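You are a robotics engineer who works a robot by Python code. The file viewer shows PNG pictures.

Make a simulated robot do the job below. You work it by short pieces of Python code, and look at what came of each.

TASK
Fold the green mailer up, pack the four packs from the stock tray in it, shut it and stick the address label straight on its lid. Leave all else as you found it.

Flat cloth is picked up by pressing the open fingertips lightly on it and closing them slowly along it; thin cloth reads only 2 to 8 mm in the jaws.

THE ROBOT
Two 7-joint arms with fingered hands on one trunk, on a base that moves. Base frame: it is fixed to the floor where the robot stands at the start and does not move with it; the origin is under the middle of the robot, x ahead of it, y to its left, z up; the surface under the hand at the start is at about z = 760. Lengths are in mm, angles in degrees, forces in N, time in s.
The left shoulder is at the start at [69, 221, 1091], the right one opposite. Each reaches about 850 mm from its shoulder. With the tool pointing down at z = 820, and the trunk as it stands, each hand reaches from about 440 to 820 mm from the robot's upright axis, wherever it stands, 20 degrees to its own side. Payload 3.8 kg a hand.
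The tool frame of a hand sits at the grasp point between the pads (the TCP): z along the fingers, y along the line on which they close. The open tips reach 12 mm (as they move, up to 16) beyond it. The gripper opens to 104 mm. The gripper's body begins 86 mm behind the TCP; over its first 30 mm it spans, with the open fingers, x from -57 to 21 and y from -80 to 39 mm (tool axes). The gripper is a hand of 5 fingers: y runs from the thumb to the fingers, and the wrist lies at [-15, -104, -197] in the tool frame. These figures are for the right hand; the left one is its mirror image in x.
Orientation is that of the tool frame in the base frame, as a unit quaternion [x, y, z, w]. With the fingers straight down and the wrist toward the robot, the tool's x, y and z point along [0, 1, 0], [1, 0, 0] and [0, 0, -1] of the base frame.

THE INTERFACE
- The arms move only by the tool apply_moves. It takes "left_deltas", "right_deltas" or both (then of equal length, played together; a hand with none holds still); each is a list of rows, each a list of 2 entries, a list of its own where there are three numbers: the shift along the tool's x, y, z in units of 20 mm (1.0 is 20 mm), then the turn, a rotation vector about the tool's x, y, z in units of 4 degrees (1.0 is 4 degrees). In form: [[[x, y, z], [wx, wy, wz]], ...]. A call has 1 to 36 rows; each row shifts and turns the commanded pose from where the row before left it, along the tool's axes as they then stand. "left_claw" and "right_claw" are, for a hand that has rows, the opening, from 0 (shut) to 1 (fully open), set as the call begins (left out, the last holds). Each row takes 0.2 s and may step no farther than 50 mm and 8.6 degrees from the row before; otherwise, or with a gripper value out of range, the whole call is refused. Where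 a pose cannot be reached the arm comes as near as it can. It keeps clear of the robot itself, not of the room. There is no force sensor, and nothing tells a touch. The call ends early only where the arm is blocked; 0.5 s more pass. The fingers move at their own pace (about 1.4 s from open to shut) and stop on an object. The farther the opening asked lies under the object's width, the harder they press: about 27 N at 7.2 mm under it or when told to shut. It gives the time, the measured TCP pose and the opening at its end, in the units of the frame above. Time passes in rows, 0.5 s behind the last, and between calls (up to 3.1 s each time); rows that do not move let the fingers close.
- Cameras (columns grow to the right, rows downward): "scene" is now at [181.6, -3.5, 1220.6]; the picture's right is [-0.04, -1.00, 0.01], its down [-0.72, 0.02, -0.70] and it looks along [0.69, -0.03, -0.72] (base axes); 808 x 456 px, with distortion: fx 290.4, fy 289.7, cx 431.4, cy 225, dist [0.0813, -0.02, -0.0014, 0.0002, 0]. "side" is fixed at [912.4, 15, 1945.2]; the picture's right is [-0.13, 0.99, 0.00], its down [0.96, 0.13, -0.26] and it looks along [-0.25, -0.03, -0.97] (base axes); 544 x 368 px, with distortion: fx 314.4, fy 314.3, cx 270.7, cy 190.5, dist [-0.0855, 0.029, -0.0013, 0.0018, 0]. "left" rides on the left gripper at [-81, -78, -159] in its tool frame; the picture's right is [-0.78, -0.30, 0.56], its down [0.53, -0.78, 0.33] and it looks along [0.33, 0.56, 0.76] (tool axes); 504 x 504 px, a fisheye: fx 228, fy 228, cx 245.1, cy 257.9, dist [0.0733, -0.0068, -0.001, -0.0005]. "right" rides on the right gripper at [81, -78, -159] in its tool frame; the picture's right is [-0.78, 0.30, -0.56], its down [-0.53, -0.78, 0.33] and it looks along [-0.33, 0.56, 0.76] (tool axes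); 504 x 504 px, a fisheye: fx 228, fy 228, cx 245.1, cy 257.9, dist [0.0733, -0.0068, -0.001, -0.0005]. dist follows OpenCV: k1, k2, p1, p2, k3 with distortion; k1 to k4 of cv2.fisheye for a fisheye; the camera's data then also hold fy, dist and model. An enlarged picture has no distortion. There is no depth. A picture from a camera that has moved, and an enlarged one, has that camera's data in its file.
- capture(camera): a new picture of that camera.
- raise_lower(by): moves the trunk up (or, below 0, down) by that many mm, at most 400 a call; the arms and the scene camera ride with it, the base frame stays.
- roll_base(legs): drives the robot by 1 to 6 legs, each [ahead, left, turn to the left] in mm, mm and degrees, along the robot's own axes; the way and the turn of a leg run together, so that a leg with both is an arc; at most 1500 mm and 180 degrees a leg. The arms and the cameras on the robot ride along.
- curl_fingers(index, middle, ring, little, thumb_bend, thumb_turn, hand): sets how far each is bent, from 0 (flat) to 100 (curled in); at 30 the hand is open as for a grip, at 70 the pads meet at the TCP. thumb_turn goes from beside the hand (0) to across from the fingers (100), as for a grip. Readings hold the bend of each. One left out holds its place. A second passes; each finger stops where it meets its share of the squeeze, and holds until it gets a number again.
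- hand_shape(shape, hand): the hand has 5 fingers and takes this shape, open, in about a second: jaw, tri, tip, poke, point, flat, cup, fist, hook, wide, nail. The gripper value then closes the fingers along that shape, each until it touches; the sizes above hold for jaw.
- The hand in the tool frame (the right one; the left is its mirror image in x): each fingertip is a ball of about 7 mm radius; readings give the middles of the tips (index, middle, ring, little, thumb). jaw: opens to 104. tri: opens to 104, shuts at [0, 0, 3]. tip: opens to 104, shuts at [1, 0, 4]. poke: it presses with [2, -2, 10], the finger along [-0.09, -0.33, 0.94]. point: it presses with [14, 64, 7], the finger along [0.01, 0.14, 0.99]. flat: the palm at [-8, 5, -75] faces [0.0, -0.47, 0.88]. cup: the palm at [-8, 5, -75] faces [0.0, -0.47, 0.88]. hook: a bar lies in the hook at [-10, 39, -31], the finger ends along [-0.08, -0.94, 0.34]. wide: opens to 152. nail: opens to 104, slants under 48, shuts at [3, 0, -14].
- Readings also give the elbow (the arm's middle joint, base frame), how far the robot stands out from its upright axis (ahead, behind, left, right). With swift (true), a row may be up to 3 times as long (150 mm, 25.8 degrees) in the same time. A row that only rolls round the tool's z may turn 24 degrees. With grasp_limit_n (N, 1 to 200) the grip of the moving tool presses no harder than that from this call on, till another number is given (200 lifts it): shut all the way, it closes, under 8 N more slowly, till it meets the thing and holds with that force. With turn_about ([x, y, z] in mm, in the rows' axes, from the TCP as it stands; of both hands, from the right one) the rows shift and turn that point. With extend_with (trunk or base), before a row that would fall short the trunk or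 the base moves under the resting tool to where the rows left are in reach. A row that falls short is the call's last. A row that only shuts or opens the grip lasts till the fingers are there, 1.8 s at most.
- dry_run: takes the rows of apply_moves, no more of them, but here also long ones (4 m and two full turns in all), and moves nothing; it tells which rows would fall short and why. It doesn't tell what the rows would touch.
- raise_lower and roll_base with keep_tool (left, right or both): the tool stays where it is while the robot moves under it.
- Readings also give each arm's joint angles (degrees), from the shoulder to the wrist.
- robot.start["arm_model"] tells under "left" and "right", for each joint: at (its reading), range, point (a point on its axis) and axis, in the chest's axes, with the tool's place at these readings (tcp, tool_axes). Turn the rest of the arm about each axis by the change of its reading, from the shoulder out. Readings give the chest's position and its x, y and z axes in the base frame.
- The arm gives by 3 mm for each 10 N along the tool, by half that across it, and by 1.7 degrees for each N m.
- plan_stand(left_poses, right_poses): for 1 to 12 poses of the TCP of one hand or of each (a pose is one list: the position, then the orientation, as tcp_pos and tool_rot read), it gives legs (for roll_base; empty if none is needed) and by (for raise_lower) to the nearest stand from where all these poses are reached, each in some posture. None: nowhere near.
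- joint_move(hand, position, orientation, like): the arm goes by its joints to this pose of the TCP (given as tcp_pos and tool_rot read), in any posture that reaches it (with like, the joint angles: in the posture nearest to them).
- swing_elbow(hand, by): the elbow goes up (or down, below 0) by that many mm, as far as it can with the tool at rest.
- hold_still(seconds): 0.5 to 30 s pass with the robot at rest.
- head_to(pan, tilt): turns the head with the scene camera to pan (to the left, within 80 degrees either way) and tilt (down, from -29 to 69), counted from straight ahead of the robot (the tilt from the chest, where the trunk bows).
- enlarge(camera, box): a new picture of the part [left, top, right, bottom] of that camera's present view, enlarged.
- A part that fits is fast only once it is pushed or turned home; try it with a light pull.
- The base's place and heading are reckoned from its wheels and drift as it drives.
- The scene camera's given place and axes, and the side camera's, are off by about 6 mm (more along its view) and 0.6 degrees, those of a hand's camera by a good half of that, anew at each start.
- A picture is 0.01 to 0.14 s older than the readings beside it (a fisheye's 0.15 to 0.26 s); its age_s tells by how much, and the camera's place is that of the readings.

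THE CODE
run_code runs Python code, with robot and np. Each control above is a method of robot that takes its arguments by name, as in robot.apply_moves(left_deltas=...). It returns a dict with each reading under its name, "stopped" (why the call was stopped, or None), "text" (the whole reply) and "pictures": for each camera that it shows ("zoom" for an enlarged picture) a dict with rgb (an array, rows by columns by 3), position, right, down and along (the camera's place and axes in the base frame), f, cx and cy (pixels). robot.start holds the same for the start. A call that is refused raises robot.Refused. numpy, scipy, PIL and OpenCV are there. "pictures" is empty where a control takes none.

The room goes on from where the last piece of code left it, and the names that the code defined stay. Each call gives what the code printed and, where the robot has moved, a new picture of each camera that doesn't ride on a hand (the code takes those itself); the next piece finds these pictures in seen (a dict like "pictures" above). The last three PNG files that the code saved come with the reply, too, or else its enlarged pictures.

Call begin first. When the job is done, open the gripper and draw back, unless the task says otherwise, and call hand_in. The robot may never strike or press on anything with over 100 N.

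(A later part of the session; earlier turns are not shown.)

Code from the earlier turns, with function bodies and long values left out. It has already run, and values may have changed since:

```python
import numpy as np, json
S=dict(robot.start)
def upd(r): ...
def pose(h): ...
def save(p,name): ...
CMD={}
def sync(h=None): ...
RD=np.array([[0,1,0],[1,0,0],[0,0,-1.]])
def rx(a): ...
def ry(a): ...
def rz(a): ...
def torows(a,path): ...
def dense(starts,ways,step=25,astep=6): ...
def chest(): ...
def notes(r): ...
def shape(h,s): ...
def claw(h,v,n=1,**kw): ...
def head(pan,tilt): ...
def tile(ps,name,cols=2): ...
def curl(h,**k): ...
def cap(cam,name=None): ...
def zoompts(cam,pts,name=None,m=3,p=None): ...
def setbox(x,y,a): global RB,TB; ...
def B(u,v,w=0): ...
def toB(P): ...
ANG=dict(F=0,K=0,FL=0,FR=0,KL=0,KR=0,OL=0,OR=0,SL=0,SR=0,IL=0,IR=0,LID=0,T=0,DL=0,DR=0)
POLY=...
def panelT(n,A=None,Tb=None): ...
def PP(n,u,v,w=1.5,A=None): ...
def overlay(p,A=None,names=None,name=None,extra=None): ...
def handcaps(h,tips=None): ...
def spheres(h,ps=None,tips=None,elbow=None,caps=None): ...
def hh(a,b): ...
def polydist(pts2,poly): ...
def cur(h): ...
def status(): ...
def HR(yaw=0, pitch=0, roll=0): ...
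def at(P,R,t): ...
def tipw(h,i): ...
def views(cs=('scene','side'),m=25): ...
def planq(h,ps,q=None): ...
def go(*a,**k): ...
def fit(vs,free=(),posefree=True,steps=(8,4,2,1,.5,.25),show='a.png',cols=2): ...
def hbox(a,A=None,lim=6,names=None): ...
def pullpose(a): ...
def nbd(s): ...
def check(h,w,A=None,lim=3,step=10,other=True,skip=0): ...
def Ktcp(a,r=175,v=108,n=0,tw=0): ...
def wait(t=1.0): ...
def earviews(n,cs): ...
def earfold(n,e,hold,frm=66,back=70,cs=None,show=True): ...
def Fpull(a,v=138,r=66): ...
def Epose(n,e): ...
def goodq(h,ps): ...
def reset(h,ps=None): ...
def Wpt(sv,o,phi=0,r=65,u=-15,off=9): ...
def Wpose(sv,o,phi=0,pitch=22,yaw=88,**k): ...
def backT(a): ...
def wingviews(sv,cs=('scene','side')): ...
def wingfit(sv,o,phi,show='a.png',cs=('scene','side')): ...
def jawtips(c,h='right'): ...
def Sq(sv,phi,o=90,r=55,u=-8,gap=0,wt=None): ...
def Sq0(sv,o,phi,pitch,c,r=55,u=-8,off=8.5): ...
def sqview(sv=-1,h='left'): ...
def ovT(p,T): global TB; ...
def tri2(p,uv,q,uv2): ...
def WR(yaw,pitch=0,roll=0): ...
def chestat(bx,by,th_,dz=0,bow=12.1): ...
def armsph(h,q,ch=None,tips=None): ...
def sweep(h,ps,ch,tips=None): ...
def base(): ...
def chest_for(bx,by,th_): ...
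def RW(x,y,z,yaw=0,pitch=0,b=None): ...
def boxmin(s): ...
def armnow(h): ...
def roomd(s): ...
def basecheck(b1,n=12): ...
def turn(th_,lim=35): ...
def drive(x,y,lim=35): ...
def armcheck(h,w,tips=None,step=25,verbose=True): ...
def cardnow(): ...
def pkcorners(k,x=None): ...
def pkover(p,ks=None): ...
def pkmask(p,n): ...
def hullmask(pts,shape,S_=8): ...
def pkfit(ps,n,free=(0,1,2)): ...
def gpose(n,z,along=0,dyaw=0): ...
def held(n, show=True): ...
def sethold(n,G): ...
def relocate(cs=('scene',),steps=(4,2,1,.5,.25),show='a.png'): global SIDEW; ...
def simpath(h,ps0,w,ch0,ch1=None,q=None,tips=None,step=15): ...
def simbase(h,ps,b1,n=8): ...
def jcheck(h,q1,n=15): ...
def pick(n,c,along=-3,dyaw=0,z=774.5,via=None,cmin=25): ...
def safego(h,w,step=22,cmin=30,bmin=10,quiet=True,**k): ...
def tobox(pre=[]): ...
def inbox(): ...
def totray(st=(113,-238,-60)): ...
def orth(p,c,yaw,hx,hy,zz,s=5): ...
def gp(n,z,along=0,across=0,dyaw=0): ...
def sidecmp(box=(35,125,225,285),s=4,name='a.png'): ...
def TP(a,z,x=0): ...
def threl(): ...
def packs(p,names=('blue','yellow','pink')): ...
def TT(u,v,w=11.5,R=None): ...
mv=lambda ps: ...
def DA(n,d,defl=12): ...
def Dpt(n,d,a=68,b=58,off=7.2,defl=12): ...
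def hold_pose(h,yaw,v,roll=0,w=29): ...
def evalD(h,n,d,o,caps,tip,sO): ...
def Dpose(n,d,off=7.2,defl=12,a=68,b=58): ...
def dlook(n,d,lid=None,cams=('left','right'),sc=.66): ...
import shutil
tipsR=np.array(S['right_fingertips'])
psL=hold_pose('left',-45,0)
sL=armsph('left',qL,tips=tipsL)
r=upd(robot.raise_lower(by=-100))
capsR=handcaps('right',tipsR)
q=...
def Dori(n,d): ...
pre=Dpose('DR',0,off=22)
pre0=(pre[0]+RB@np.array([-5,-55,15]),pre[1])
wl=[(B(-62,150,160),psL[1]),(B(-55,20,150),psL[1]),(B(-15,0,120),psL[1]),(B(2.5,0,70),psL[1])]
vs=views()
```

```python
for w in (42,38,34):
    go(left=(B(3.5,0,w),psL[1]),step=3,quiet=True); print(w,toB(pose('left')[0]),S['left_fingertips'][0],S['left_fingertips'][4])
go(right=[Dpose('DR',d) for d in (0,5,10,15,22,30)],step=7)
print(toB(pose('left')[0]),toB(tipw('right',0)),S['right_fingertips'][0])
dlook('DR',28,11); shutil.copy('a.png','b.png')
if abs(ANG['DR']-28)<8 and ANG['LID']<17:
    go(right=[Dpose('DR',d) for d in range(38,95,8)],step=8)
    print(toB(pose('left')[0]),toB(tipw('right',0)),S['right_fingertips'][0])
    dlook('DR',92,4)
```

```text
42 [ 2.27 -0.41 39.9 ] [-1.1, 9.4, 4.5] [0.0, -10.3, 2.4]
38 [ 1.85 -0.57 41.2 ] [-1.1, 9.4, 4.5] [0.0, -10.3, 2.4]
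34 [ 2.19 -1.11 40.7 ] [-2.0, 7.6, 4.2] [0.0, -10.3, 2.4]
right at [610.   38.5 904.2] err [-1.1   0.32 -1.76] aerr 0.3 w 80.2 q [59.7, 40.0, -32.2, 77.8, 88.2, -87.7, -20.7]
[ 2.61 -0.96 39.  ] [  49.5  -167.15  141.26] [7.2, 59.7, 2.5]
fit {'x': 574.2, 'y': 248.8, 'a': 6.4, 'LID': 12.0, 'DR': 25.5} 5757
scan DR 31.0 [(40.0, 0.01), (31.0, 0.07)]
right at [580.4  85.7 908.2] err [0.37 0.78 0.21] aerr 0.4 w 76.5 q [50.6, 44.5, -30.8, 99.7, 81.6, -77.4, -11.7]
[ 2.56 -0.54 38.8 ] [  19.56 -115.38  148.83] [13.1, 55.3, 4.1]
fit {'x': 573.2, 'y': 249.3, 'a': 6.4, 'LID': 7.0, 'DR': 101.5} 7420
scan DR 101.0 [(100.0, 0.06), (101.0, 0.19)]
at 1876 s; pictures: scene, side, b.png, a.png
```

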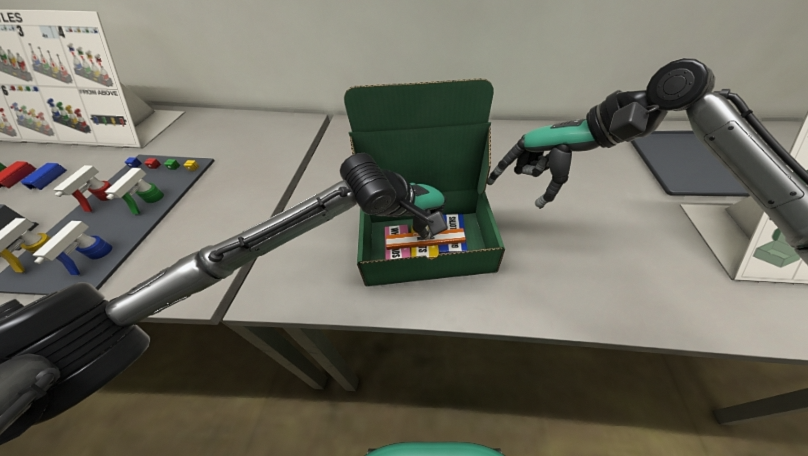

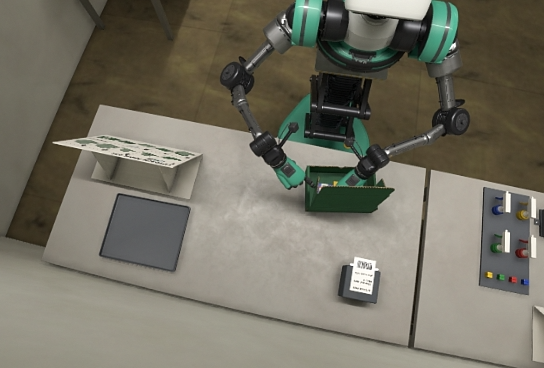

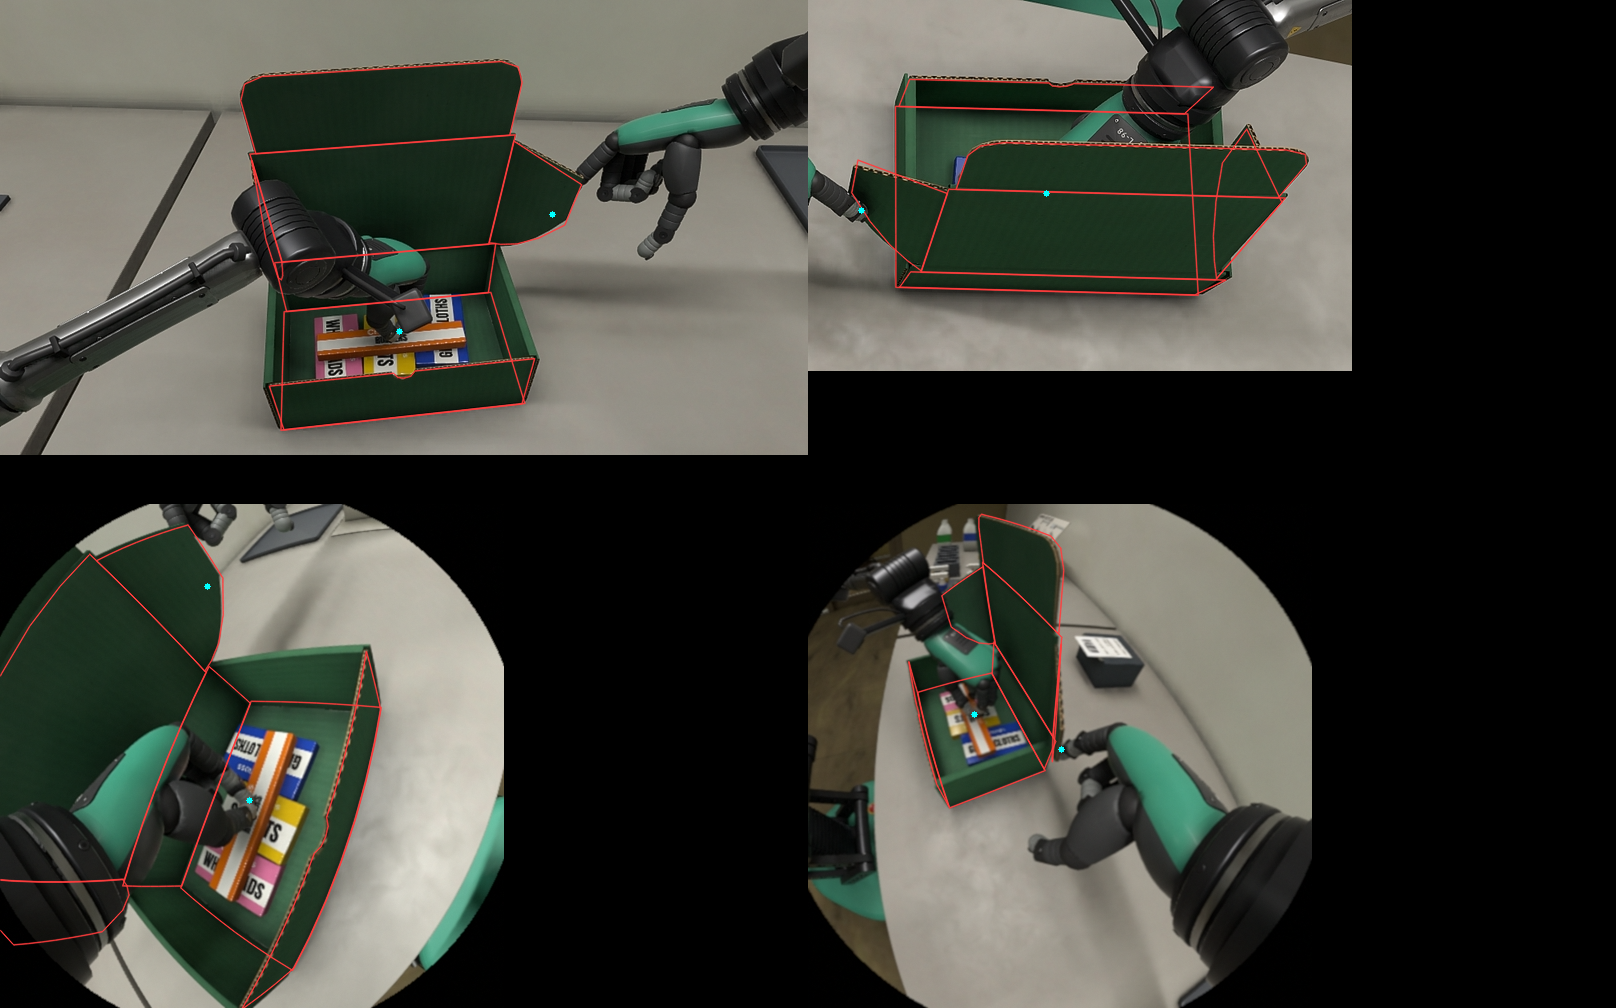

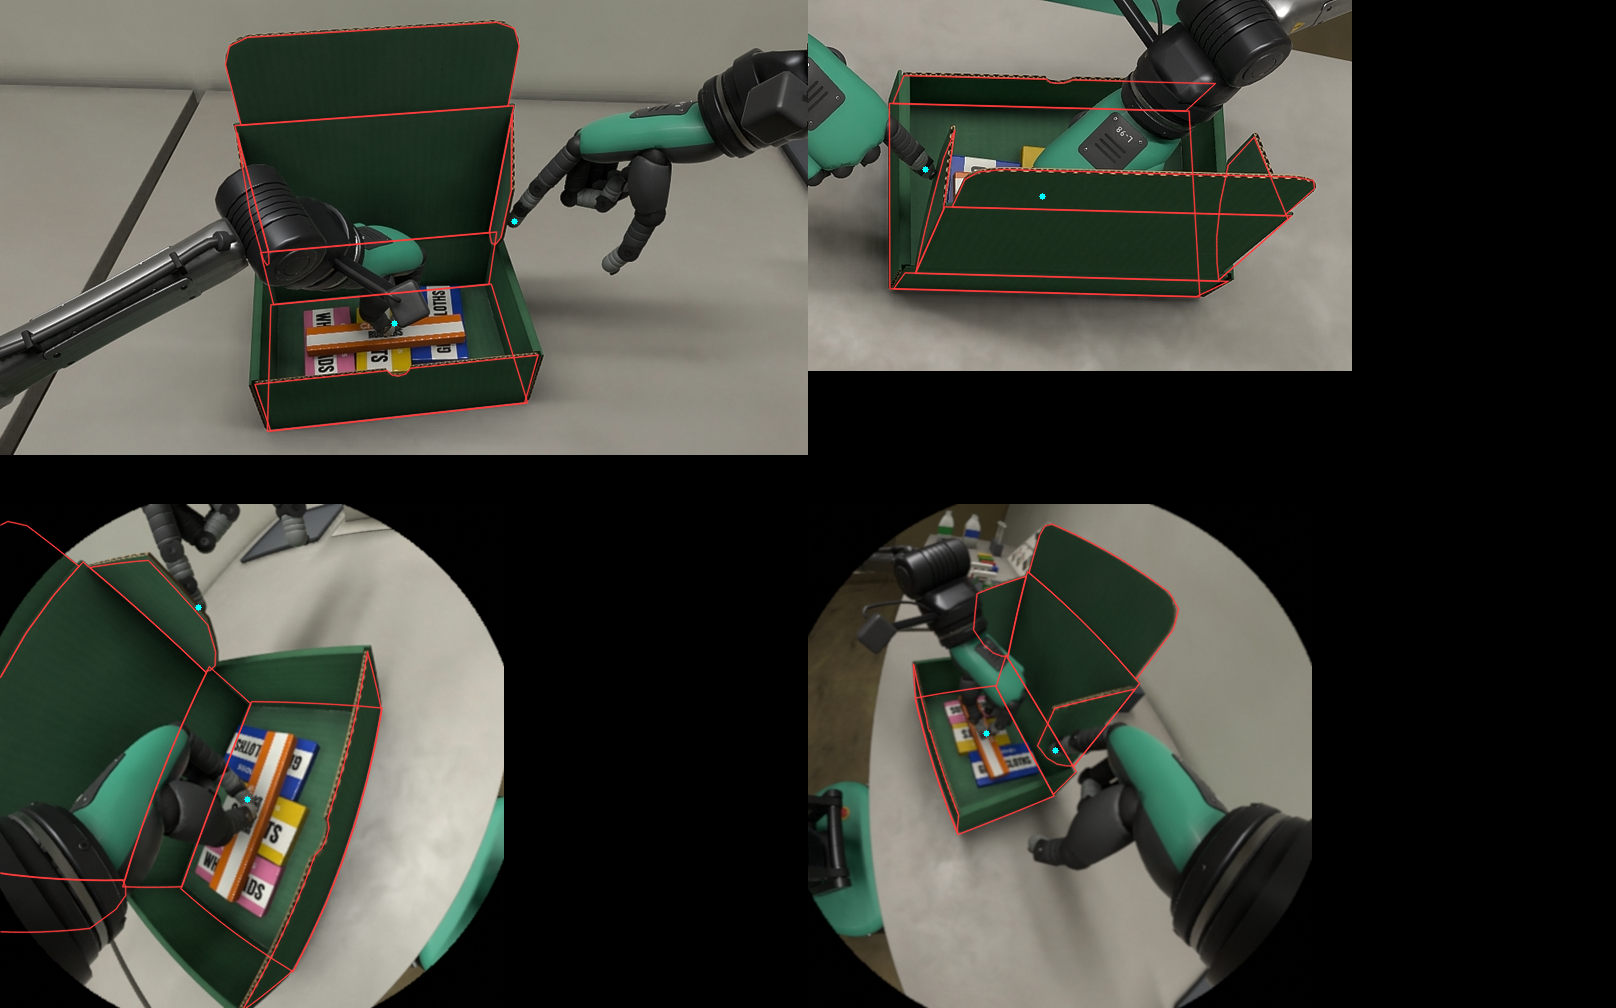

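```python
LID0=4.
go(right=[Dpose('DR',d,defl=8) for d in (100,108,116)],step=8)
print(toB(pose('left')[0]),toB(tipw('right',0)),S['right_fingertips'][0])
dlook('DR',122,4)
wait(8)
go(right=[Dpose('DR',d,defl=0) for d in (108,100,92,84,76,68)],step=8,quiet=True)
dlook('DR',90,4)
```

```text
right at [575.9 109.9 906.1] err [-2.06  1.36 -0.45] aerr 0.3 w 76.2 q [49.4, 44.1, -32.4, 105.3, 75.2, -73.8, -7.3]
[ 3.13 -0.8  39.2 ] [ 18.88 -92.16 147.75] [13.7, 54.7, 3.7]
fit {'x': 573.7, 'y': 248.8, 'a': 6.5, 'LID': 5.0, 'DR': 122.0} 7888
scan DR 120.5 [(121.0, 0.37), (119.5, 0.09)]
fit {'x': 574.2, 'y': 249.3, 'a': 6.5, 'LID': 5.0, 'DR': 95.0} 9021
scan DR 96.0 [(108.5, 0.02), (96.0, 0.2)]
at 1889 s; pictures: scene, side, a.png
```

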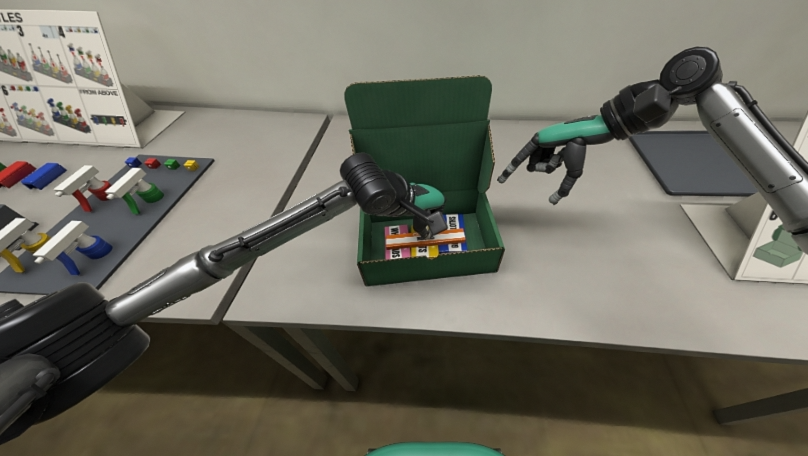

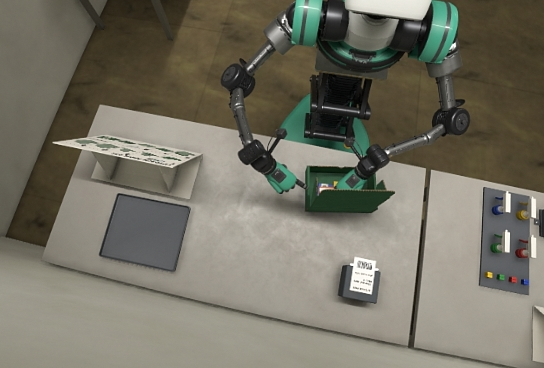

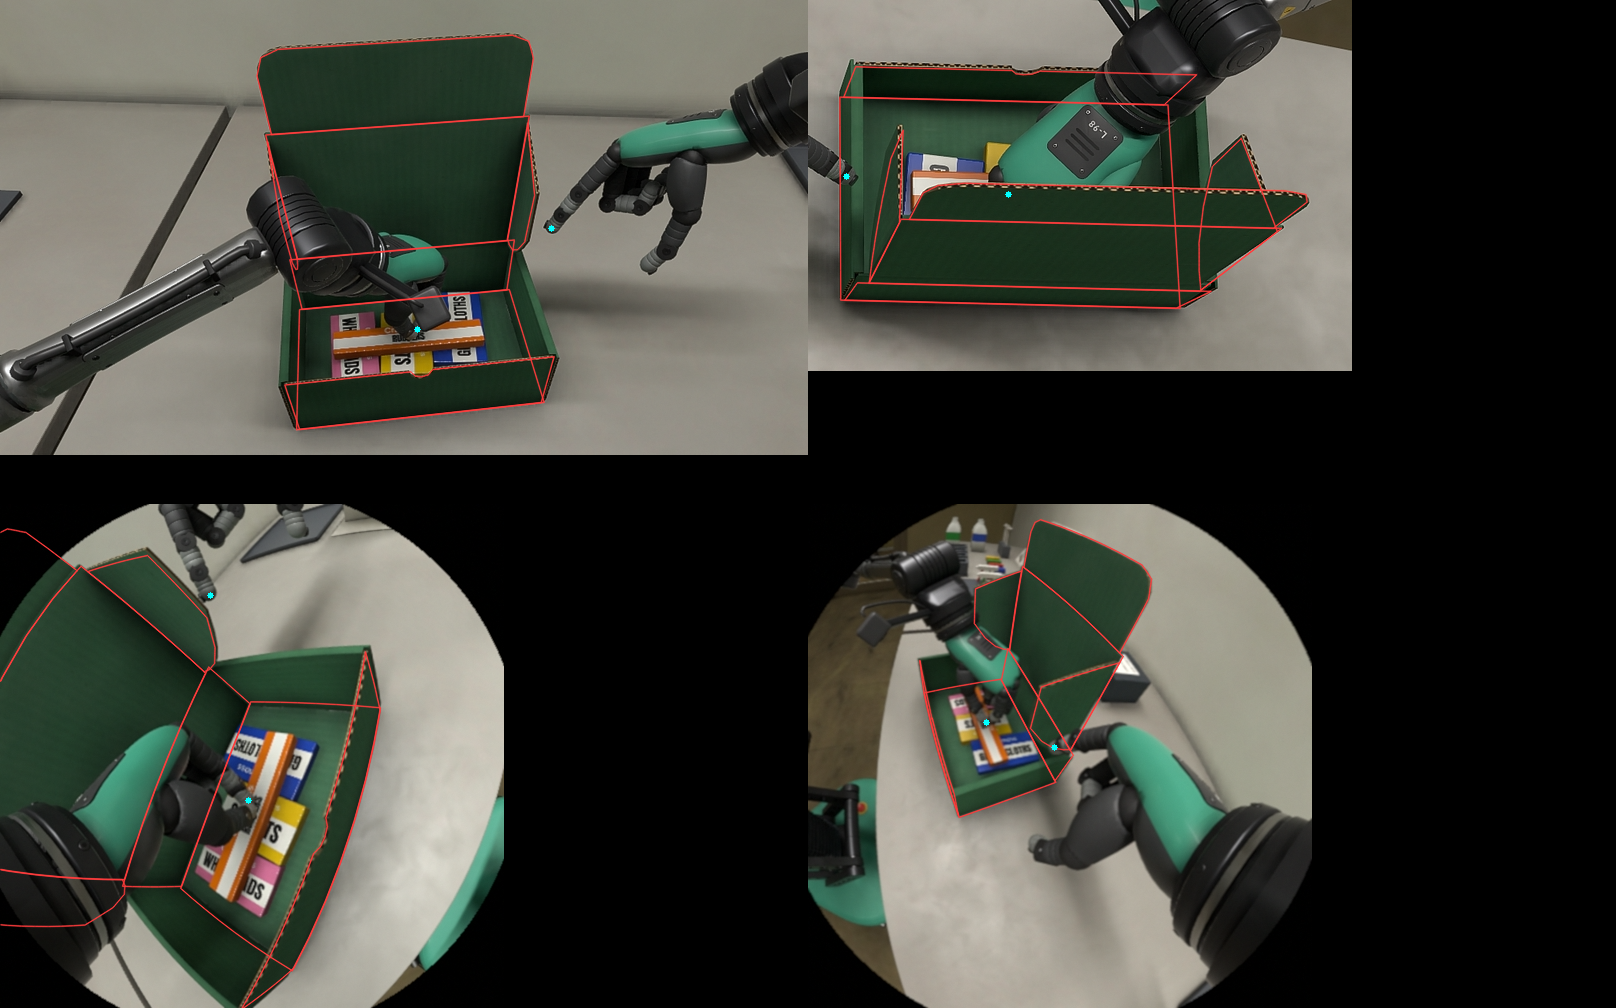

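```python
p,R=CMD['right']; wr=[(p+RB@np.array([-15,-50,30]),R),(B(-10,-260,260),HR(35,5,0))]
check('right',wr,lim=10); print(simpath('right',CMD['right'],wr,chest()))
go(right=wr,step=20,quiet=True)
shape('right','jaw'); claw('right',0.08,3); wait(2)
tipsR=np.array(S['right_fingertips']); print(tipsR); capsR=handcaps('right',tipsR)
for c in capsR: print(c[0],np.round(c[1]),np.round(c[2]),c[3])
print(toB(PP('LID',157.5,0)),toB(PP('LID',312,0)),toB(PP('T',384.5,0)),toB(PP('F',-156.5,50)))
p,R=pose('right')
zz=zoompts('scene',[p+R@np.array(t) for t in ([0,70,10],[0,-60,-130],[0,50,-100],[0,-40,0])],m=8); save(zz,'b.png')
```

```text
check right hands 106.0 room 190.1 ikerr 0.0
(array([ 58.12,  55.18, -22.73, 104.42,  80.62, -82.93,  -9.64]), 0.0, 190.1, 27)
[[  6.3  10.5   4.2]
 [-11.4   9.9   4.4]
 [-26.8  12.    0.3]
 [-42.8  13.8 -12. ]
 [  0.2 -12.6   2.9]]
idx0 [  8.  31. -82.] [  7.  20. -37.] 8.5
idx1 [  7.  20. -37.] [  7.  14. -12.] 8
idx2 [  7.  14. -12.] [ 6. 10.  4.] 7.2
palm [  8.  23. -84.] [   0.  -42. -115.] 14
mid0 [-10.  31. -79.] [-11.  29. -33.] 8.5
mid1 [-11.  29. -33.] [-11.  20.  -9.] 8
mid2 [-11.  20.  -9.] [-11.  10.   4.] 7.2
palm [-10.  23. -81.] [ -11.  -42. -115.] 14
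ring0 [-27.  27. -80.] [-27.  34. -35.] 8.5
ring1 [-27.  34. -35.] [-27.  24. -11.] 8
ring2 [-27.  24. -11.] [-27.  12.   0.] 7.2
palm [-27.  19. -82.] [ -21.  -42. -115.] 14
lit0 [-43.  19. -82.] [-43.  28. -44.] 8.5
lit1 [-43.  28. -44.] [-43.  22. -23.] 8
lit2 [-43.  22. -23.] [-43.  14. -12.] 7.2
palm [-43.  11. -84.] [ -31.  -42. -115.] 14
th0 [   8.  -29. -100.] [  4. -27. -52.] 14
th1 [  4. -27. -52.] [  2. -21. -20.] 9.5
th2 [  2. -21. -20.] [  0. -13.   3.] 8
wrist [ -15.  -62. -140.] [ -15. -104. -197.] 40
cam [  84.  -84. -166.] [  90.  -94. -180.] 28
brk [ -15.  -70. -150.] [  84.  -90. -175.] 14
[82.34 -0.   79.64] [ 74.86  -0.   233.96] [ 71.35  -0.   306.37] [-76.94  50.    78.66]
at 1897 s; pictures: scene, side, b.png
```

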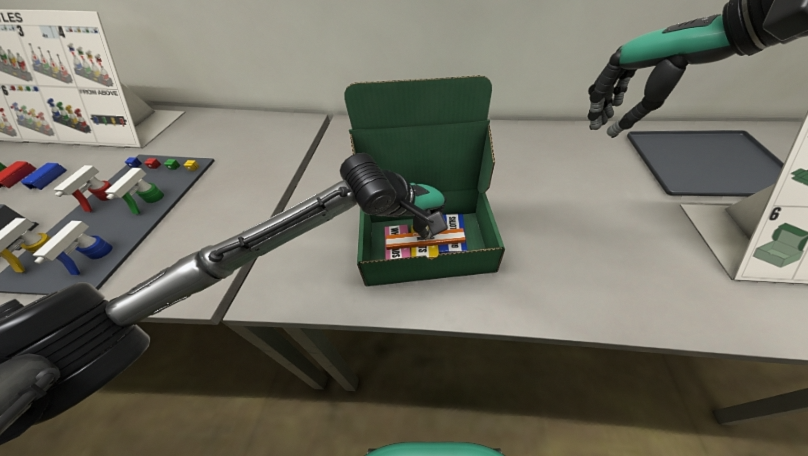

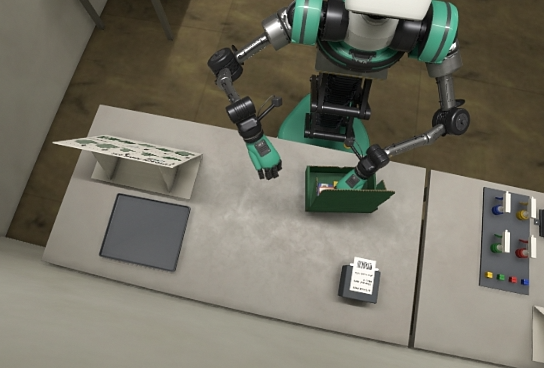

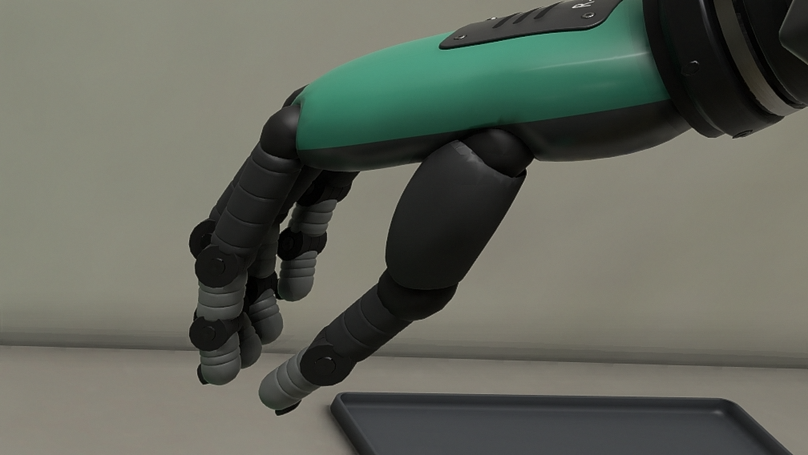

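```python
def HT(pitch,rho=0,yaw=0): return RB@rz(yaw)@ry(-pitch)@rx(rho)@RD
def TA(T,lid): A=dict(ANG); A['T']=T; A['LID']=lid; return A
def sdist(s,n,A,parts):
    # signed: distance of finger spheres outside the OUTER face of panel n
    Tn=panelT(n,A); q=(s[1]-Tn[:3,3])@Tn[:3,:3]; pd=polydist(q[:,:2],POLY[n]); m=np.array([x.startswith(parts) for x in s[0]])
    ins=pd<s[2]; rr=np.sqrt(np.clip(s[2]**2-pd**2,0,None)); d=np.where(m&ins,-q[:,2]-rr,1e3); i=d.argmin(); return d[i],s[0][i],q[i]
FING=('idx','mid','ring','lit')
def Tlever(T,lid,rho,v0,s0=10,caps=None,tips=None):
    A=TA(T,lid); P=PP('T',312+s0,v0,3+7.6,A); 
    for pit in np.arange(T+lid-15,T+lid+60,1.):
        ps=at(P,HT(pit,rho),tips[4]); s=spheres('right',ps,caps=caps); d,nm,qq=sdist(s,'T',A,FING)
        if d<0: return pit,ps,nm,qq[0]-312
sL=cur('left')
for rho,v0 in[(0,-60),(20,-55),(35,-45),(35,-65)]:
    q=None
    print('rho',rho,v0)
    for T in (0,20,40,60,70):
        pit,ps,nm,sc=Tlever(T,5,rho,v0,caps=capsR,tips=tipsR); q,el,e=planq('right',ps,q); s=armsph('right',q,tips=tipsR)
        print('  ',T,pit,nm,round(sc),np.round(q),round(e,1),hh(s,sL),hbox(s,TA(T,5),lim=4))
```

```text
rho 0 -60
   0 20.0 idx0 73 [ 64.  22. -44. 109.  17. -87.  43.] 0.0 (86.6, 'cam', 'wrist') T:idx0 -0, T:th2 -0, T:idx1 1
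   20 40.0 idx0 73 [ 53.  29. -48. 119.  -4. -72.  53.] 0.0 (45.5, 'cam', 'wrist') T:idx0 -0, T:th2 -0, T:idx1 1
   40 60.0 idx0 73 [ 43.  32. -53. 120. -36. -58.  71.] 0.0 (-10.4, 'cam', 'cam') T:idx0 -0, T:th2 -0, T:idx1 1
   60 80.0 idx0 73 [ 43.  34. -62. 112. -73. -57. 101.] 0.0 (-27.0, 'cam', 'cam') LID:th2 4, T:idx0 -0, T:th2 -0, T:idx1 1
   70 90.0 idx0 73 [ 44.  33. -67. 104. -88. -63. 114.] 0.0 (-1.4, 'cam', 'cam') LID:th2 3, T:idx0 -0, T:th2 -0, T:idx1 1
rho 20 -55
   0 20.0 idx0 73 [ 54.  24. -32. 110.  30. -74.  42.] 0.0 (110.8, 'th2', 'wrist') T:th2 -0, T:idx0 -0, T:idx1 1
   20 40.0 idx0 73 [ 40.  27. -31. 119.  13. -53.  43.] 0.0 (69.2, 'cam', 'cam') T:th2 -0, T:idx0 -0, T:idx1 1
   40 60.0 idx0 73 [ 24.  21. -26. 119.  -7. -26.  41.] 0.0 (5.1, 'cam', 'cam') T:th2 -0, T:idx0 -0, T:idx1 1
   60 80.0 idx0 73 [ 14.   8. -19. 110. -14.   7.  29.] 0.0 (-16.3, 'cam', 'cam') LID:th2 4, T:th2 -0, T:idx0 -0, T:idx1 1
   70 90.0 idx0 73 [ 13.   4. -16. 103. -15.  23.  24.] 0.0 (2.5, 'cam', 'cam') LID:th2 3, T:th2 -0, T:idx0 -0, T:idx1 1
rho 35 -45
   0 22.0 idx0 73 [ 46.  22. -24. 109.  40. -62.  37.] 0.0 (104.2, 'th2', 'wrist') T:palm -3, T:idx0 -1, T:th2 -0
   20 42.0 idx0 73 [ 33.  24. -23. 115.  33. -39.  29.] 0.0 (79.5, 'cam', 'cam') T:palm -3, T:idx0 -1, T:th2 -0
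   40 62.0 idx0 73 [ 26.  27. -26. 113.  28. -10.  22.] 0.0 (30.1, 'cam', 'cam') T:palm -3, T:idx0 -1, T:th2 -0
   60 82.0 idx0 73 [ 26.  28. -31. 103.  21.  19.  19.] 0.0 (20.4, 'cam', 'cam') LID:th2 4, T:palm -3, T:idx0 -1, T:th2 -0
   70 92.0 idx0 73 [ 28.  26. -34.  96.  17.  33.  17.] 0.0 (34.3, 'cam', 'cam') LID:th2 3, T:palm -3, T:idx0 -1, T:th2 -0
rho 35 -65
   0 22.0 idx0 73 [ 45.  25. -23. 109.  44. -61.  35.] 0.0 (116.1, 'th2', 'palm') T:idx0 -1, T:th2 -0, T:idx1 0
   20 42.0 idx0 73 [ 33.  27. -21. 115.  38. -38.  27.] 0.0 (91.5, 'cam', 'cam') T:idx0 -1, T:th2 -0, T:idx1 0
   40 62.0 idx0 73 [ 26.  31. -26. 113.  34.  -8.  20.] 0.0 (48.0, 'cam', 'cam') T:idx0 -1, T:th2 -0, T:idx1 0
   60 82.0 idx0 73 [ 27.  32. -32. 103.  26.  21.  18.] 0.0 (39.5, 'cam', 'cam') LID:th2 4, T:idx0 -1, T:th2 -0, T:idx1 0
   70 92.0 idx0 73 [ 29.  30. -35.  95.  21.  35.  16.] 0.0 (51.0, 'cam', 'cam') LID:th2 3, T:idx0 -1, T:th2 -0, T:idx1 0, DR:th0 -0
at 1897 s; pictures: none, as the robot has not moved
```

```python
tips1=tipsR.copy(); tips1[0]=[6.3,9.5,4.2]; tips1[4]=[0,-10,3]; tips1[1]=[-11,40,4]; tips1[2]=[-27,41,0]; tips1[3]=[-43,40,-15]; caps1=handcaps('right',tips1)
for rho,v0,s0 in[(35,-55,22),(30,-60,22),(40,-50,22),(35,-45,25)]:
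    q=None
    print('rho',rho,v0,s0)
    for T,lid in ((0,3),(20,3),(40,2),(60,0),(75,-2),(85,-3),(95,-3)):
        pit,ps,nm,sc=Tlever(T,lid,rho,v0,s0=s0,caps=caps1,tips=tips1); q,el,e=planq('right',ps,q); s=armsph('right',q,tips=tips1)
        print('  ',T,pit,nm,round(sc),np.round(q),round(e,1),hh(s,sL),hbox(s,TA(T,lid),lim=25,names=[n for n in POLY if n not in('T','LID')]))
```

```text
rho 35 -55 22
   0 16.0 idx1 44 [ 52.  25. -26. 105.  46. -67.  40.] 0.0 (119.6, 'th2', 'wrist') 
   20 36.0 idx1 44 [ 39.  28. -24. 115.  37. -46.  34.] 0.0 (109.8, 'cam', 'cam') 
   40 55.0 idx1 44 [ 29.  29. -25. 115.  31. -20.  26.] 0.0 (56.4, 'cam', 'cam') 
   60 73.0 idx1 44 [ 26.  30. -29. 108.  25.   7.  22.] 0.0 (29.4, 'cam', 'cam') 
   75 86.0 idx1 44 [ 28.  28. -33.  99.  20.  26.  20.] 0.0 (32.6, 'cam', 'cam') DR:th0 12, DR:th1 19
   85 95.0 idx1 44 [ 30.  26. -34.  90.  16.  39.  18.] 0.0 (49.8, 'cam', 'cam') DR:th0 5, DR:th1 14, DR:palm 19
   95 105.0 idx1 44 [ 34.  22. -36.  80.  13.  53.  16.] 0.0 (72.1, 'th0', 'palm') F:cam -4, F:brk 8, F:wrist 25, FR:cam 16, FR:brk 20, FR:wrist 20, DR:th0 1, DR:palm 11, DR:th1 14, OR:wrist 15, OR:cam 16, OR:fore 18, SR:cam 12, SR:wrist 15, SR:brk 15, IR:cam 12, IR:brk 15, IR:wrist 19
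rho 30 -60 22
   0 16.0 idx0 67 [ 54.  25. -28. 106.  43. -70.  41.] 0.0 (122.9, 'th2', 'wrist') 
   20 36.0 idx0 67 [ 40.  28. -26. 117.  31. -49.  38.] 0.0 (105.3, 'cam', 'cam') 
   40 55.0 idx0 67 [ 28.  27. -24. 118.  20. -25.  31.] 0.0 (48.8, 'cam', 'cam') 
   60 73.0 idx0 67 [ 22.  24. -24. 111.  13.   2.  25.] 0.0 (18.3, 'cam', 'cam') 
   75 86.0 idx0 67 [ 22.  22. -26. 101.  10.  22.  21.] 0.0 (22.2, 'cam', 'cam') DR:th0 13, DR:th1 19
   85 95.0 idx0 67 [ 25.  19. -27.  93.   7.  35.  19.] 0.0 (41.2, 'cam', 'cam') F:wrist 24, DR:th0 7, DR:th1 13, DR:palm 23, OR:wrist 21, OR:fore 23, SR:wrist 21, SR:fore 23
   95 105.0 idx0 67 [ 28.  16. -28.  82.   5.  51.  16.] 0.0 (66.7, 'cam', 'th0') F:cam -3, F:brk 9, F:wrist 12, FR:wrist 11, FR:fore 13, FR:brk 24, DR:th0 4, DR:th1 13, DR:palm 15, OR:wrist 7, OR:fore 9, OR:brk 22, SR:wrist 7, SR:fore 9, SR:brk 19, IR:wrist 13, IR:fore 15, IR:brk 19
rho 40 -50 22
   0 17.0 idx1 44 [ 50.  24. -24. 105.  49. -63.  39.] 0.0 (116.4, 'th2', 'wrist') 
   20 37.0 idx1 44 [ 37.  27. -23. 113.  44. -42.  29.] 0.0 (110.1, 'th2', 'wrist') 
   40 56.0 idx1 44 [ 31.  32. -28. 113.  43. -14.  20.] 0.0 (61.9, 'cam', 'cam') 
   60 74.0 idx1 44 [ 33.  36. -37. 105.  35.  14.  20.] 0.0 (39.4, 'cam', 'cam') 
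   75 87.0 idx1 44 [ 35.  34. -42.  95.  28.  32.  19.] 0.0 (44.1, 'cam', 'cam') DR:th0 9, DR:th1 19, DR:palm 23
   85 96.0 idx1 44 [ 38.  31. -44.  87.  24.  45.  18.] 0.0 (60.8, 'cam', 'cam') DR:th0 3, DR:palm 14, DR:th1 15
   95 106.0 idx1 44 [ 41.  26. -45.  76.  19.  58.  16.] 0.0 (72.4, 'th0', 'palm') F:cam -10, F:brk 4, FR:cam 2, FR:brk 13, DR:th0 -2, DR:palm 7, DR:wrist 12, OR:cam 2, OR:brk 12, OR:wrist 20, SR:cam -1, SR:brk 9, SR:wrist 20, IR:cam -1, IR:brk 9, IR:wrist 25
rho 35 -45 25
   0 16.0 idx1 47 [ 53.  24. -27. 105.  45. -68.  41.] 0.0 (114.8, 'th2', 'wrist') 
   20 36.0 idx1 47 [ 39.  26. -25. 115.  35. -47.  36.] 0.0 (107.2, 'cam', 'cam') 
   40 55.0 idx1 47 [ 29.  28. -25. 116.  28. -22.  28.] 0.0 (50.7, 'cam', 'cam') 
   60 73.0 idx1 47 [ 26.  28. -29. 109.  22.   5.  23.] 0.0 (19.8, 'cam', 'cam') 
   75 86.0 idx1 47 [ 27.  26. -32.  99.  17.  25.  20.] 0.0 (23.2, 'cam', 'cam') DR:th0 21, DR:palm 25
   85 95.0 idx1 47 [ 29.  24. -33.  91.  14.  38.  18.] 0.0 (41.6, 'cam', 'cam') F:wrist 24, DR:th0 15, DR:palm 16, DR:wrist 22, OR:wrist 21, OR:fore 23, SR:wrist 21, SR:fore 23
   95 105.0 idx1 47 [ 32.  21. -35.  81.  11.  52.  16.] 0.0 (65.4, 'th0', 'palm') F:cam -2, F:brk 10, F:wrist 15, FR:wrist 11, FR:fore 13, DR:palm 8, DR:wrist 10, DR:th0 12, OR:wrist 6, OR:fore 8, OR:brk 23, SR:wrist 6, SR:fore 8, SR:brk 20, IR:wrist 12, IR:fore 14, IR:brk 20
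at 1897 s; pictures: none, as the robot has not moved
```

```python
claw('right',0.42,3); wait(1)
rho,v0,s0=38,-52,22
ANG['T']=0.5
Pm=PP('T',312+s0,v0,1.5); Rg=HT(6,rho)
tg=(Pm-Rg@np.array([0,0,3.]),Rg); ap=(tg[0]-85*Rg[:,2],Rg)
ways=[(B(20,-190,330),HT(6,20,15)),ap,tg]
print(simpath('right',CMD['right'],ways,chest())); check('right',ways,lim=10)
go(right=ways[:2],step=20,quiet=True)
go(right=tg,step=12)
print(toB(pose('right')[0]),toB(tg[0]))
head(0,32)
vs=views()+[cap('right'),cap('left')]
tile([overlay(p,names=['B','F','K','LID','T','DL','DR'],extra=[tipw('right',4),tipw('right',0)]) for p in vs],'a.png',2)
```

```text
(array([ 60.34,  30.3 , -33.95, 100.95,  57.46, -68.46,  47.8 ]), 0.0, 250.0, 28)
   29 / 30 T:palm 9
check right hands 101.4 room 227.4 ikerr 0.0
right at [ 653.5  205.4 1016.9] err [ 0.33  1.25 -2.38] aerr 0.5 w 42.4 q [60.9, 30.3, -34.7, 100.5, 57.4, -68.3, 48.3]
[ 73.82 -52.64 255.9 ] [ 73.35 -53.85 258.28]
at 1905 s; pictures: scene, side, a.png
```

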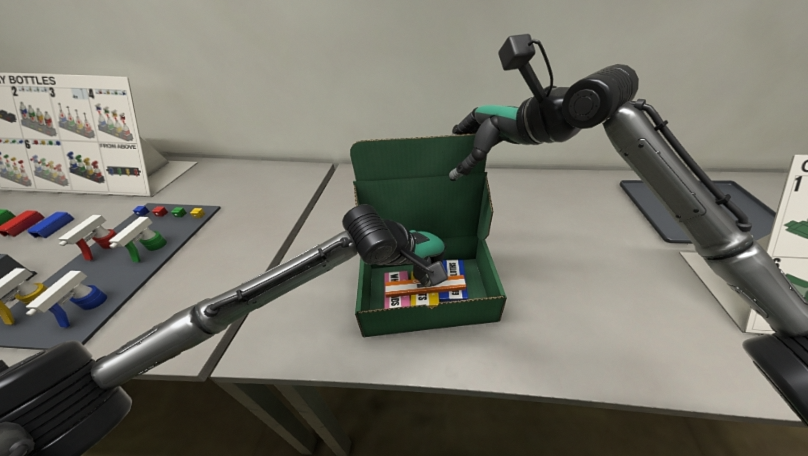

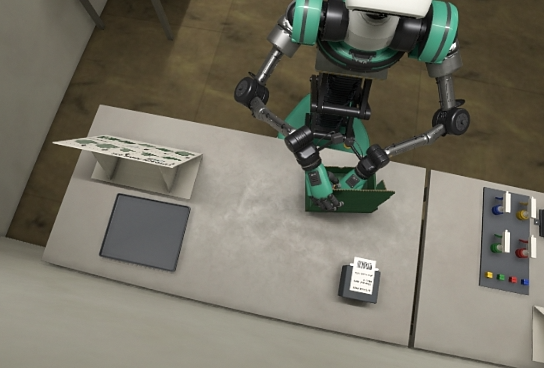

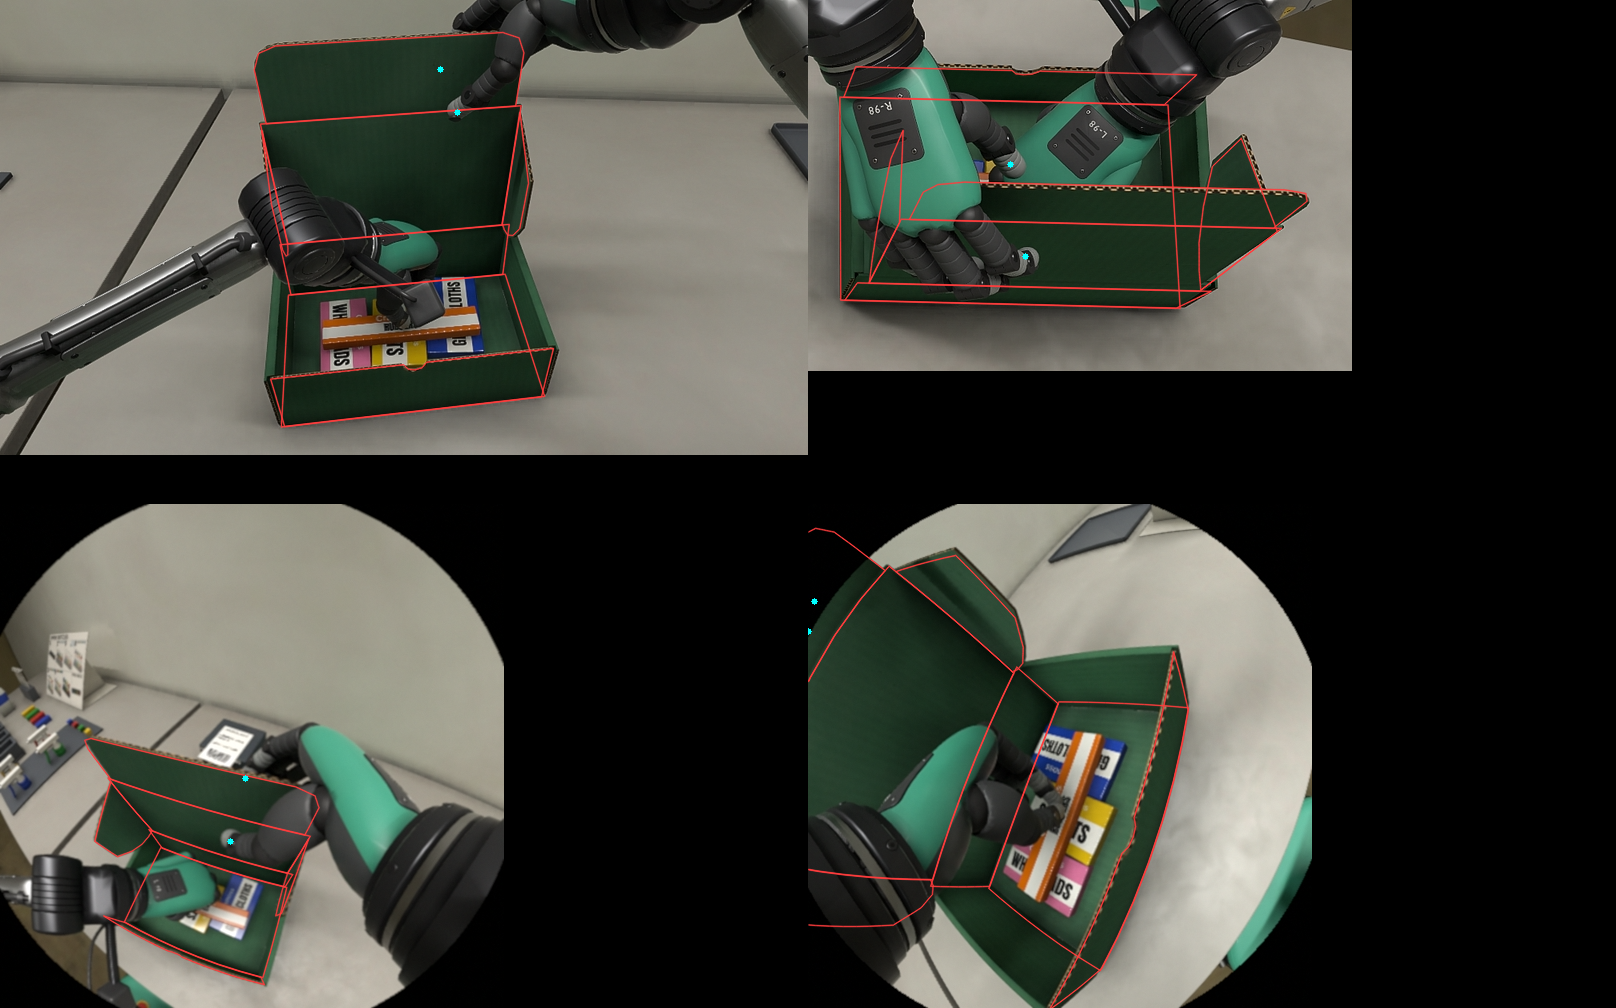

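```python
curl('right',index=67,thumb_bend=68,middle=45,ring=45,little=45); wait(1.5)
tipsR=np.array(S['right_fingertips']); print(tipsR,S['right_bend']); capsR=handcaps('right',tipsR)
def Tpose(T,lid,lead=16,s=s0):
    return at(PP('T',312+s,v0,3+7.6,TA(T,lid)),HT(T+lid+lead,rho),tipsR[4])
print(Tlever(0,3,rho,v0,s0=s0,caps=capsR,tips=tipsR)[::2])
e=np.array([0,0,2.])
ways=[Tpose(0,4,10),Tpose(0,4)]+[Tpose(T,np.interp(T,[0,30],[4,3])) for T in range(5,31,5)]
go(right=[(p+e,R) for p,R in ways],step=6,astep=3)
print(S['right_fingertips'][0],S['right_fingertips'][4],toB(pose('left')[0]))
def tlook(T,lid,cams=('right','left')):
    vs=views()+[cap(c) for c in cams]; ANG['T']=T; ANG['LID']=lid
    fit(vs[:3],free=('LID','T'),steps=(4,2,1,.5),show=None)
    tile([overlay(p,names=['B','F','K','LID','T','DL','DR'],extra=[tipw('right',4),tipw('right',0)]) for p in vs],'a.png',2)
tlook(25,3)
```

```text
[[  6.   11.1   4.2]
 [-11.   39.    4.3]
 [-27.   40.1   0. ]
 [-43.6  42.9 -12.2]
 [  2.  -10.7   3.1]] [67.0, 45.0, 45.0, 46.0, 68.0, 100.0]
(np.float64(19.0), 'idx0')
right at [ 647.   203.4 1019.5] err [-0.32  1.56 -0.74] aerr 0.5 w 10.8 q [36.4, 35.9, -30.4, 114.8, 32.4, -23.6, 38.9]
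[6.0, 13.8, 4.0] [0.2, -11.4, 2.7] [ 2.21 -0.1  38.7 ]
fit {'x': 574.2, 'y': 248.8, 'a': 6.5, 'LID': 4.0, 'T': 18.0} 8216
at 1912 s; pictures: scene, side, a.png
```

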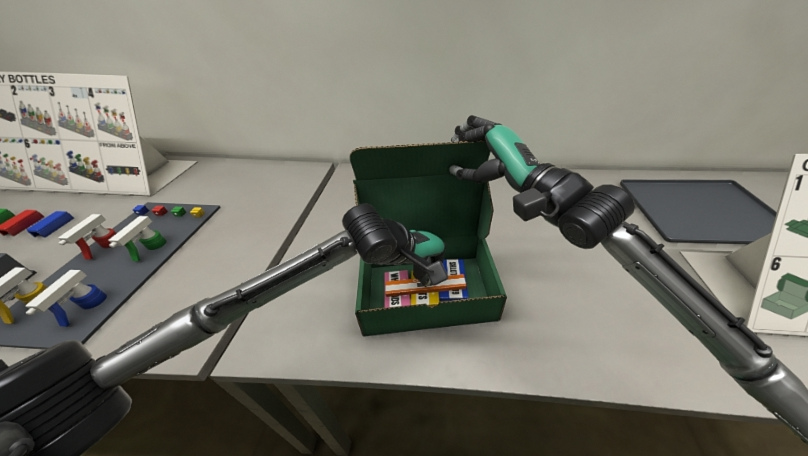

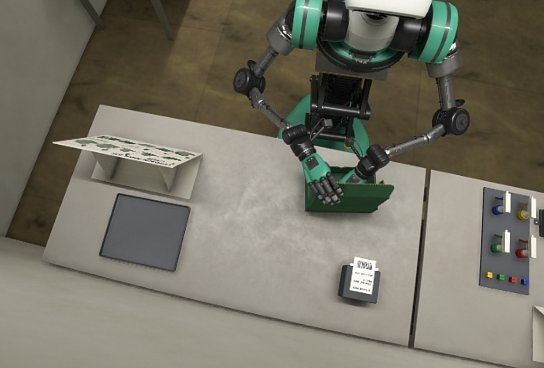

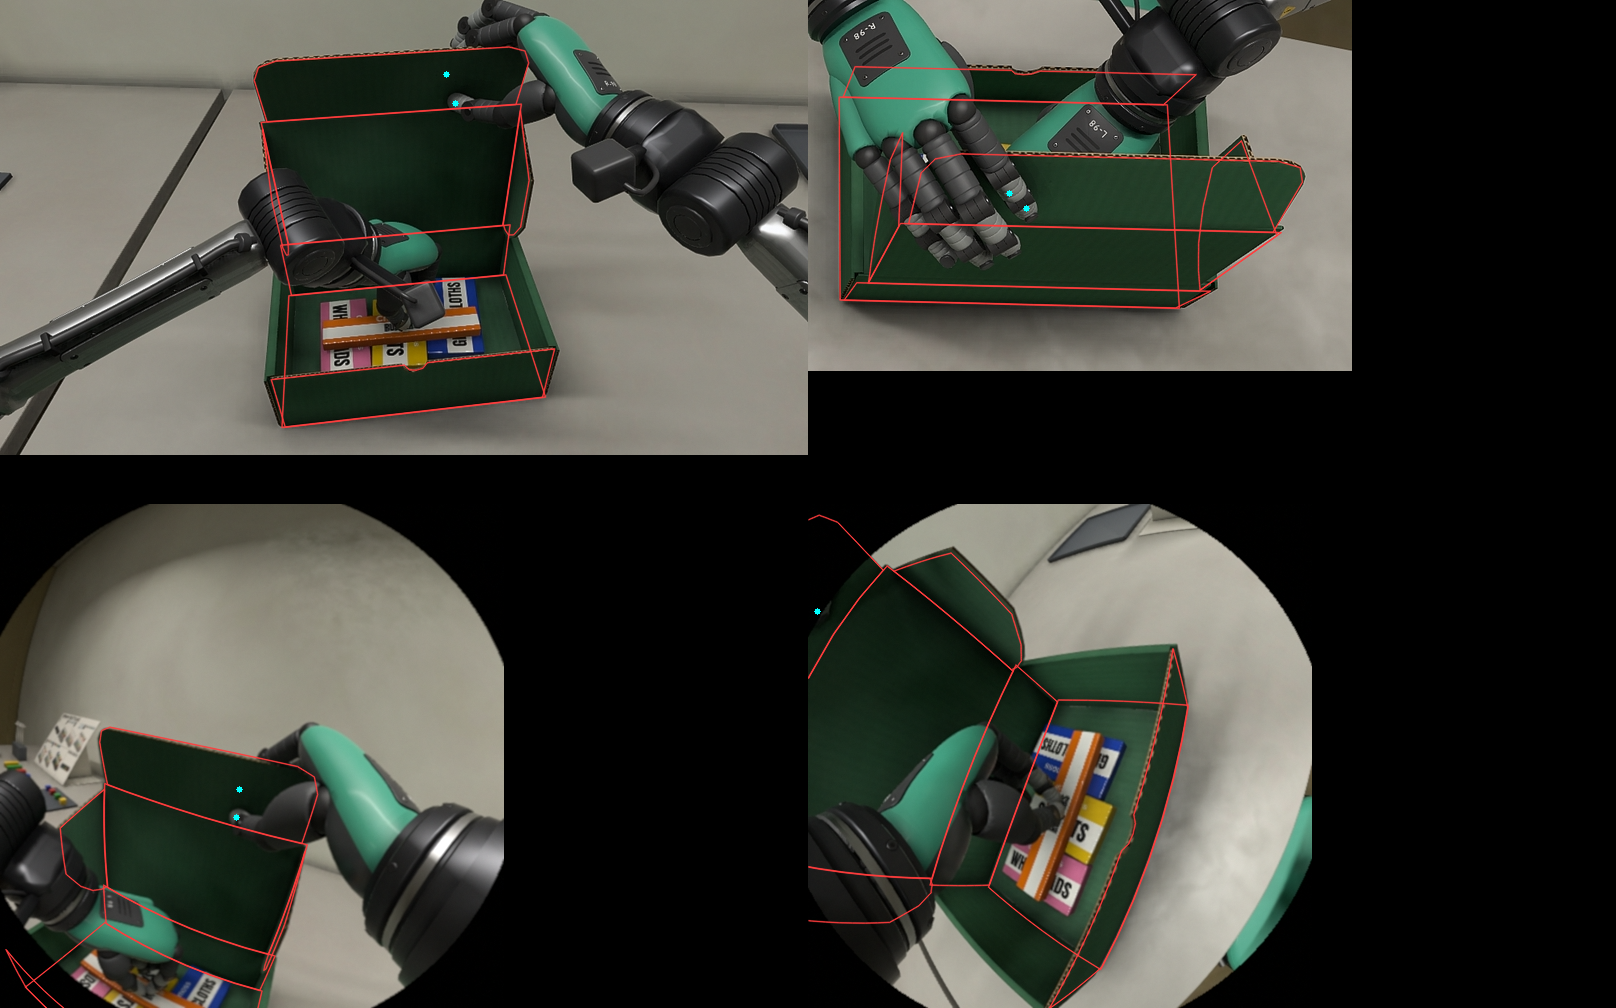

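```python
curl('right',index=69,thumb_bend=69); wait(1)
print(S['right_fingertips'][0],S['right_fingertips'][4])
tipsR=np.array(S['right_fingertips'])
ways=[Tpose(T,np.interp(T,[20,60],[3,1]),25) for T in range(25,61,5)]
ways=[(p+e*0.4,R) for p,R in ways]
path=dense({'right':CMD['right']},{'right':ways},6,3)['right']
r=robot.dry_run(right_deltas=torows(CMD['right'],path)); print(r['text'][:600])
go(right=ways[:4],step=6,astep=3); status()
go(right=ways[4:],step=6,astep=3); status()
print(S['right_fingertips'][0],S['right_fingertips'][4],toB(pose('left')[0]))
tlook(58,2)
```

```text
[6.2, 13.9, 4.6] [-2.5, -4.9, 1.6]
every row is in reach
right fingertips at the last pose, as now bent (base frame): [[641.0, 214.0, 1016.0], [654.0, 201.0, 1041.0], [662.0, 187.0, 1041.0], [665.0, 167.0, 1043.0], [643.0, 206.0, 997.0]]
right at [ 641.4  205.2 1009.4] err [ 0.61  0.11 -3.23] aerr 1.1 w 5.0 q [28.9, 33.3, -30.3, 111.1, 23.4, -1.0, 32.0]
hands (38.8, 'cam', 'cam') card (287.3, 'fore') L  R T:mid0 -10, T:ring0 -8, T:idx2 -8
right at [ 639.3  204.7 1000.8] err [ 0.05 -0.22 -3.81] aerr 0.8 w 4.0 q [27.9, 29.5, -32.8, 99.5, 16.1, 26.0, 25.5]
hands (38.3, 'cam', 'cam') card (291.9, 'fore') L  R T:lit1 -9, T:ring1 -9, T:mid1 -9
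[6.2, 13.9, 4.6] [-1.9, -3.4, 0.7] [ 3.53 -0.85 38.7 ]
fit {'x': 576.2, 'y': 250.8, 'a': 6.5, 'LID': 2.0, 'T': 65.0} 6735
at 1918 s; pictures: scene, side, a.png
```

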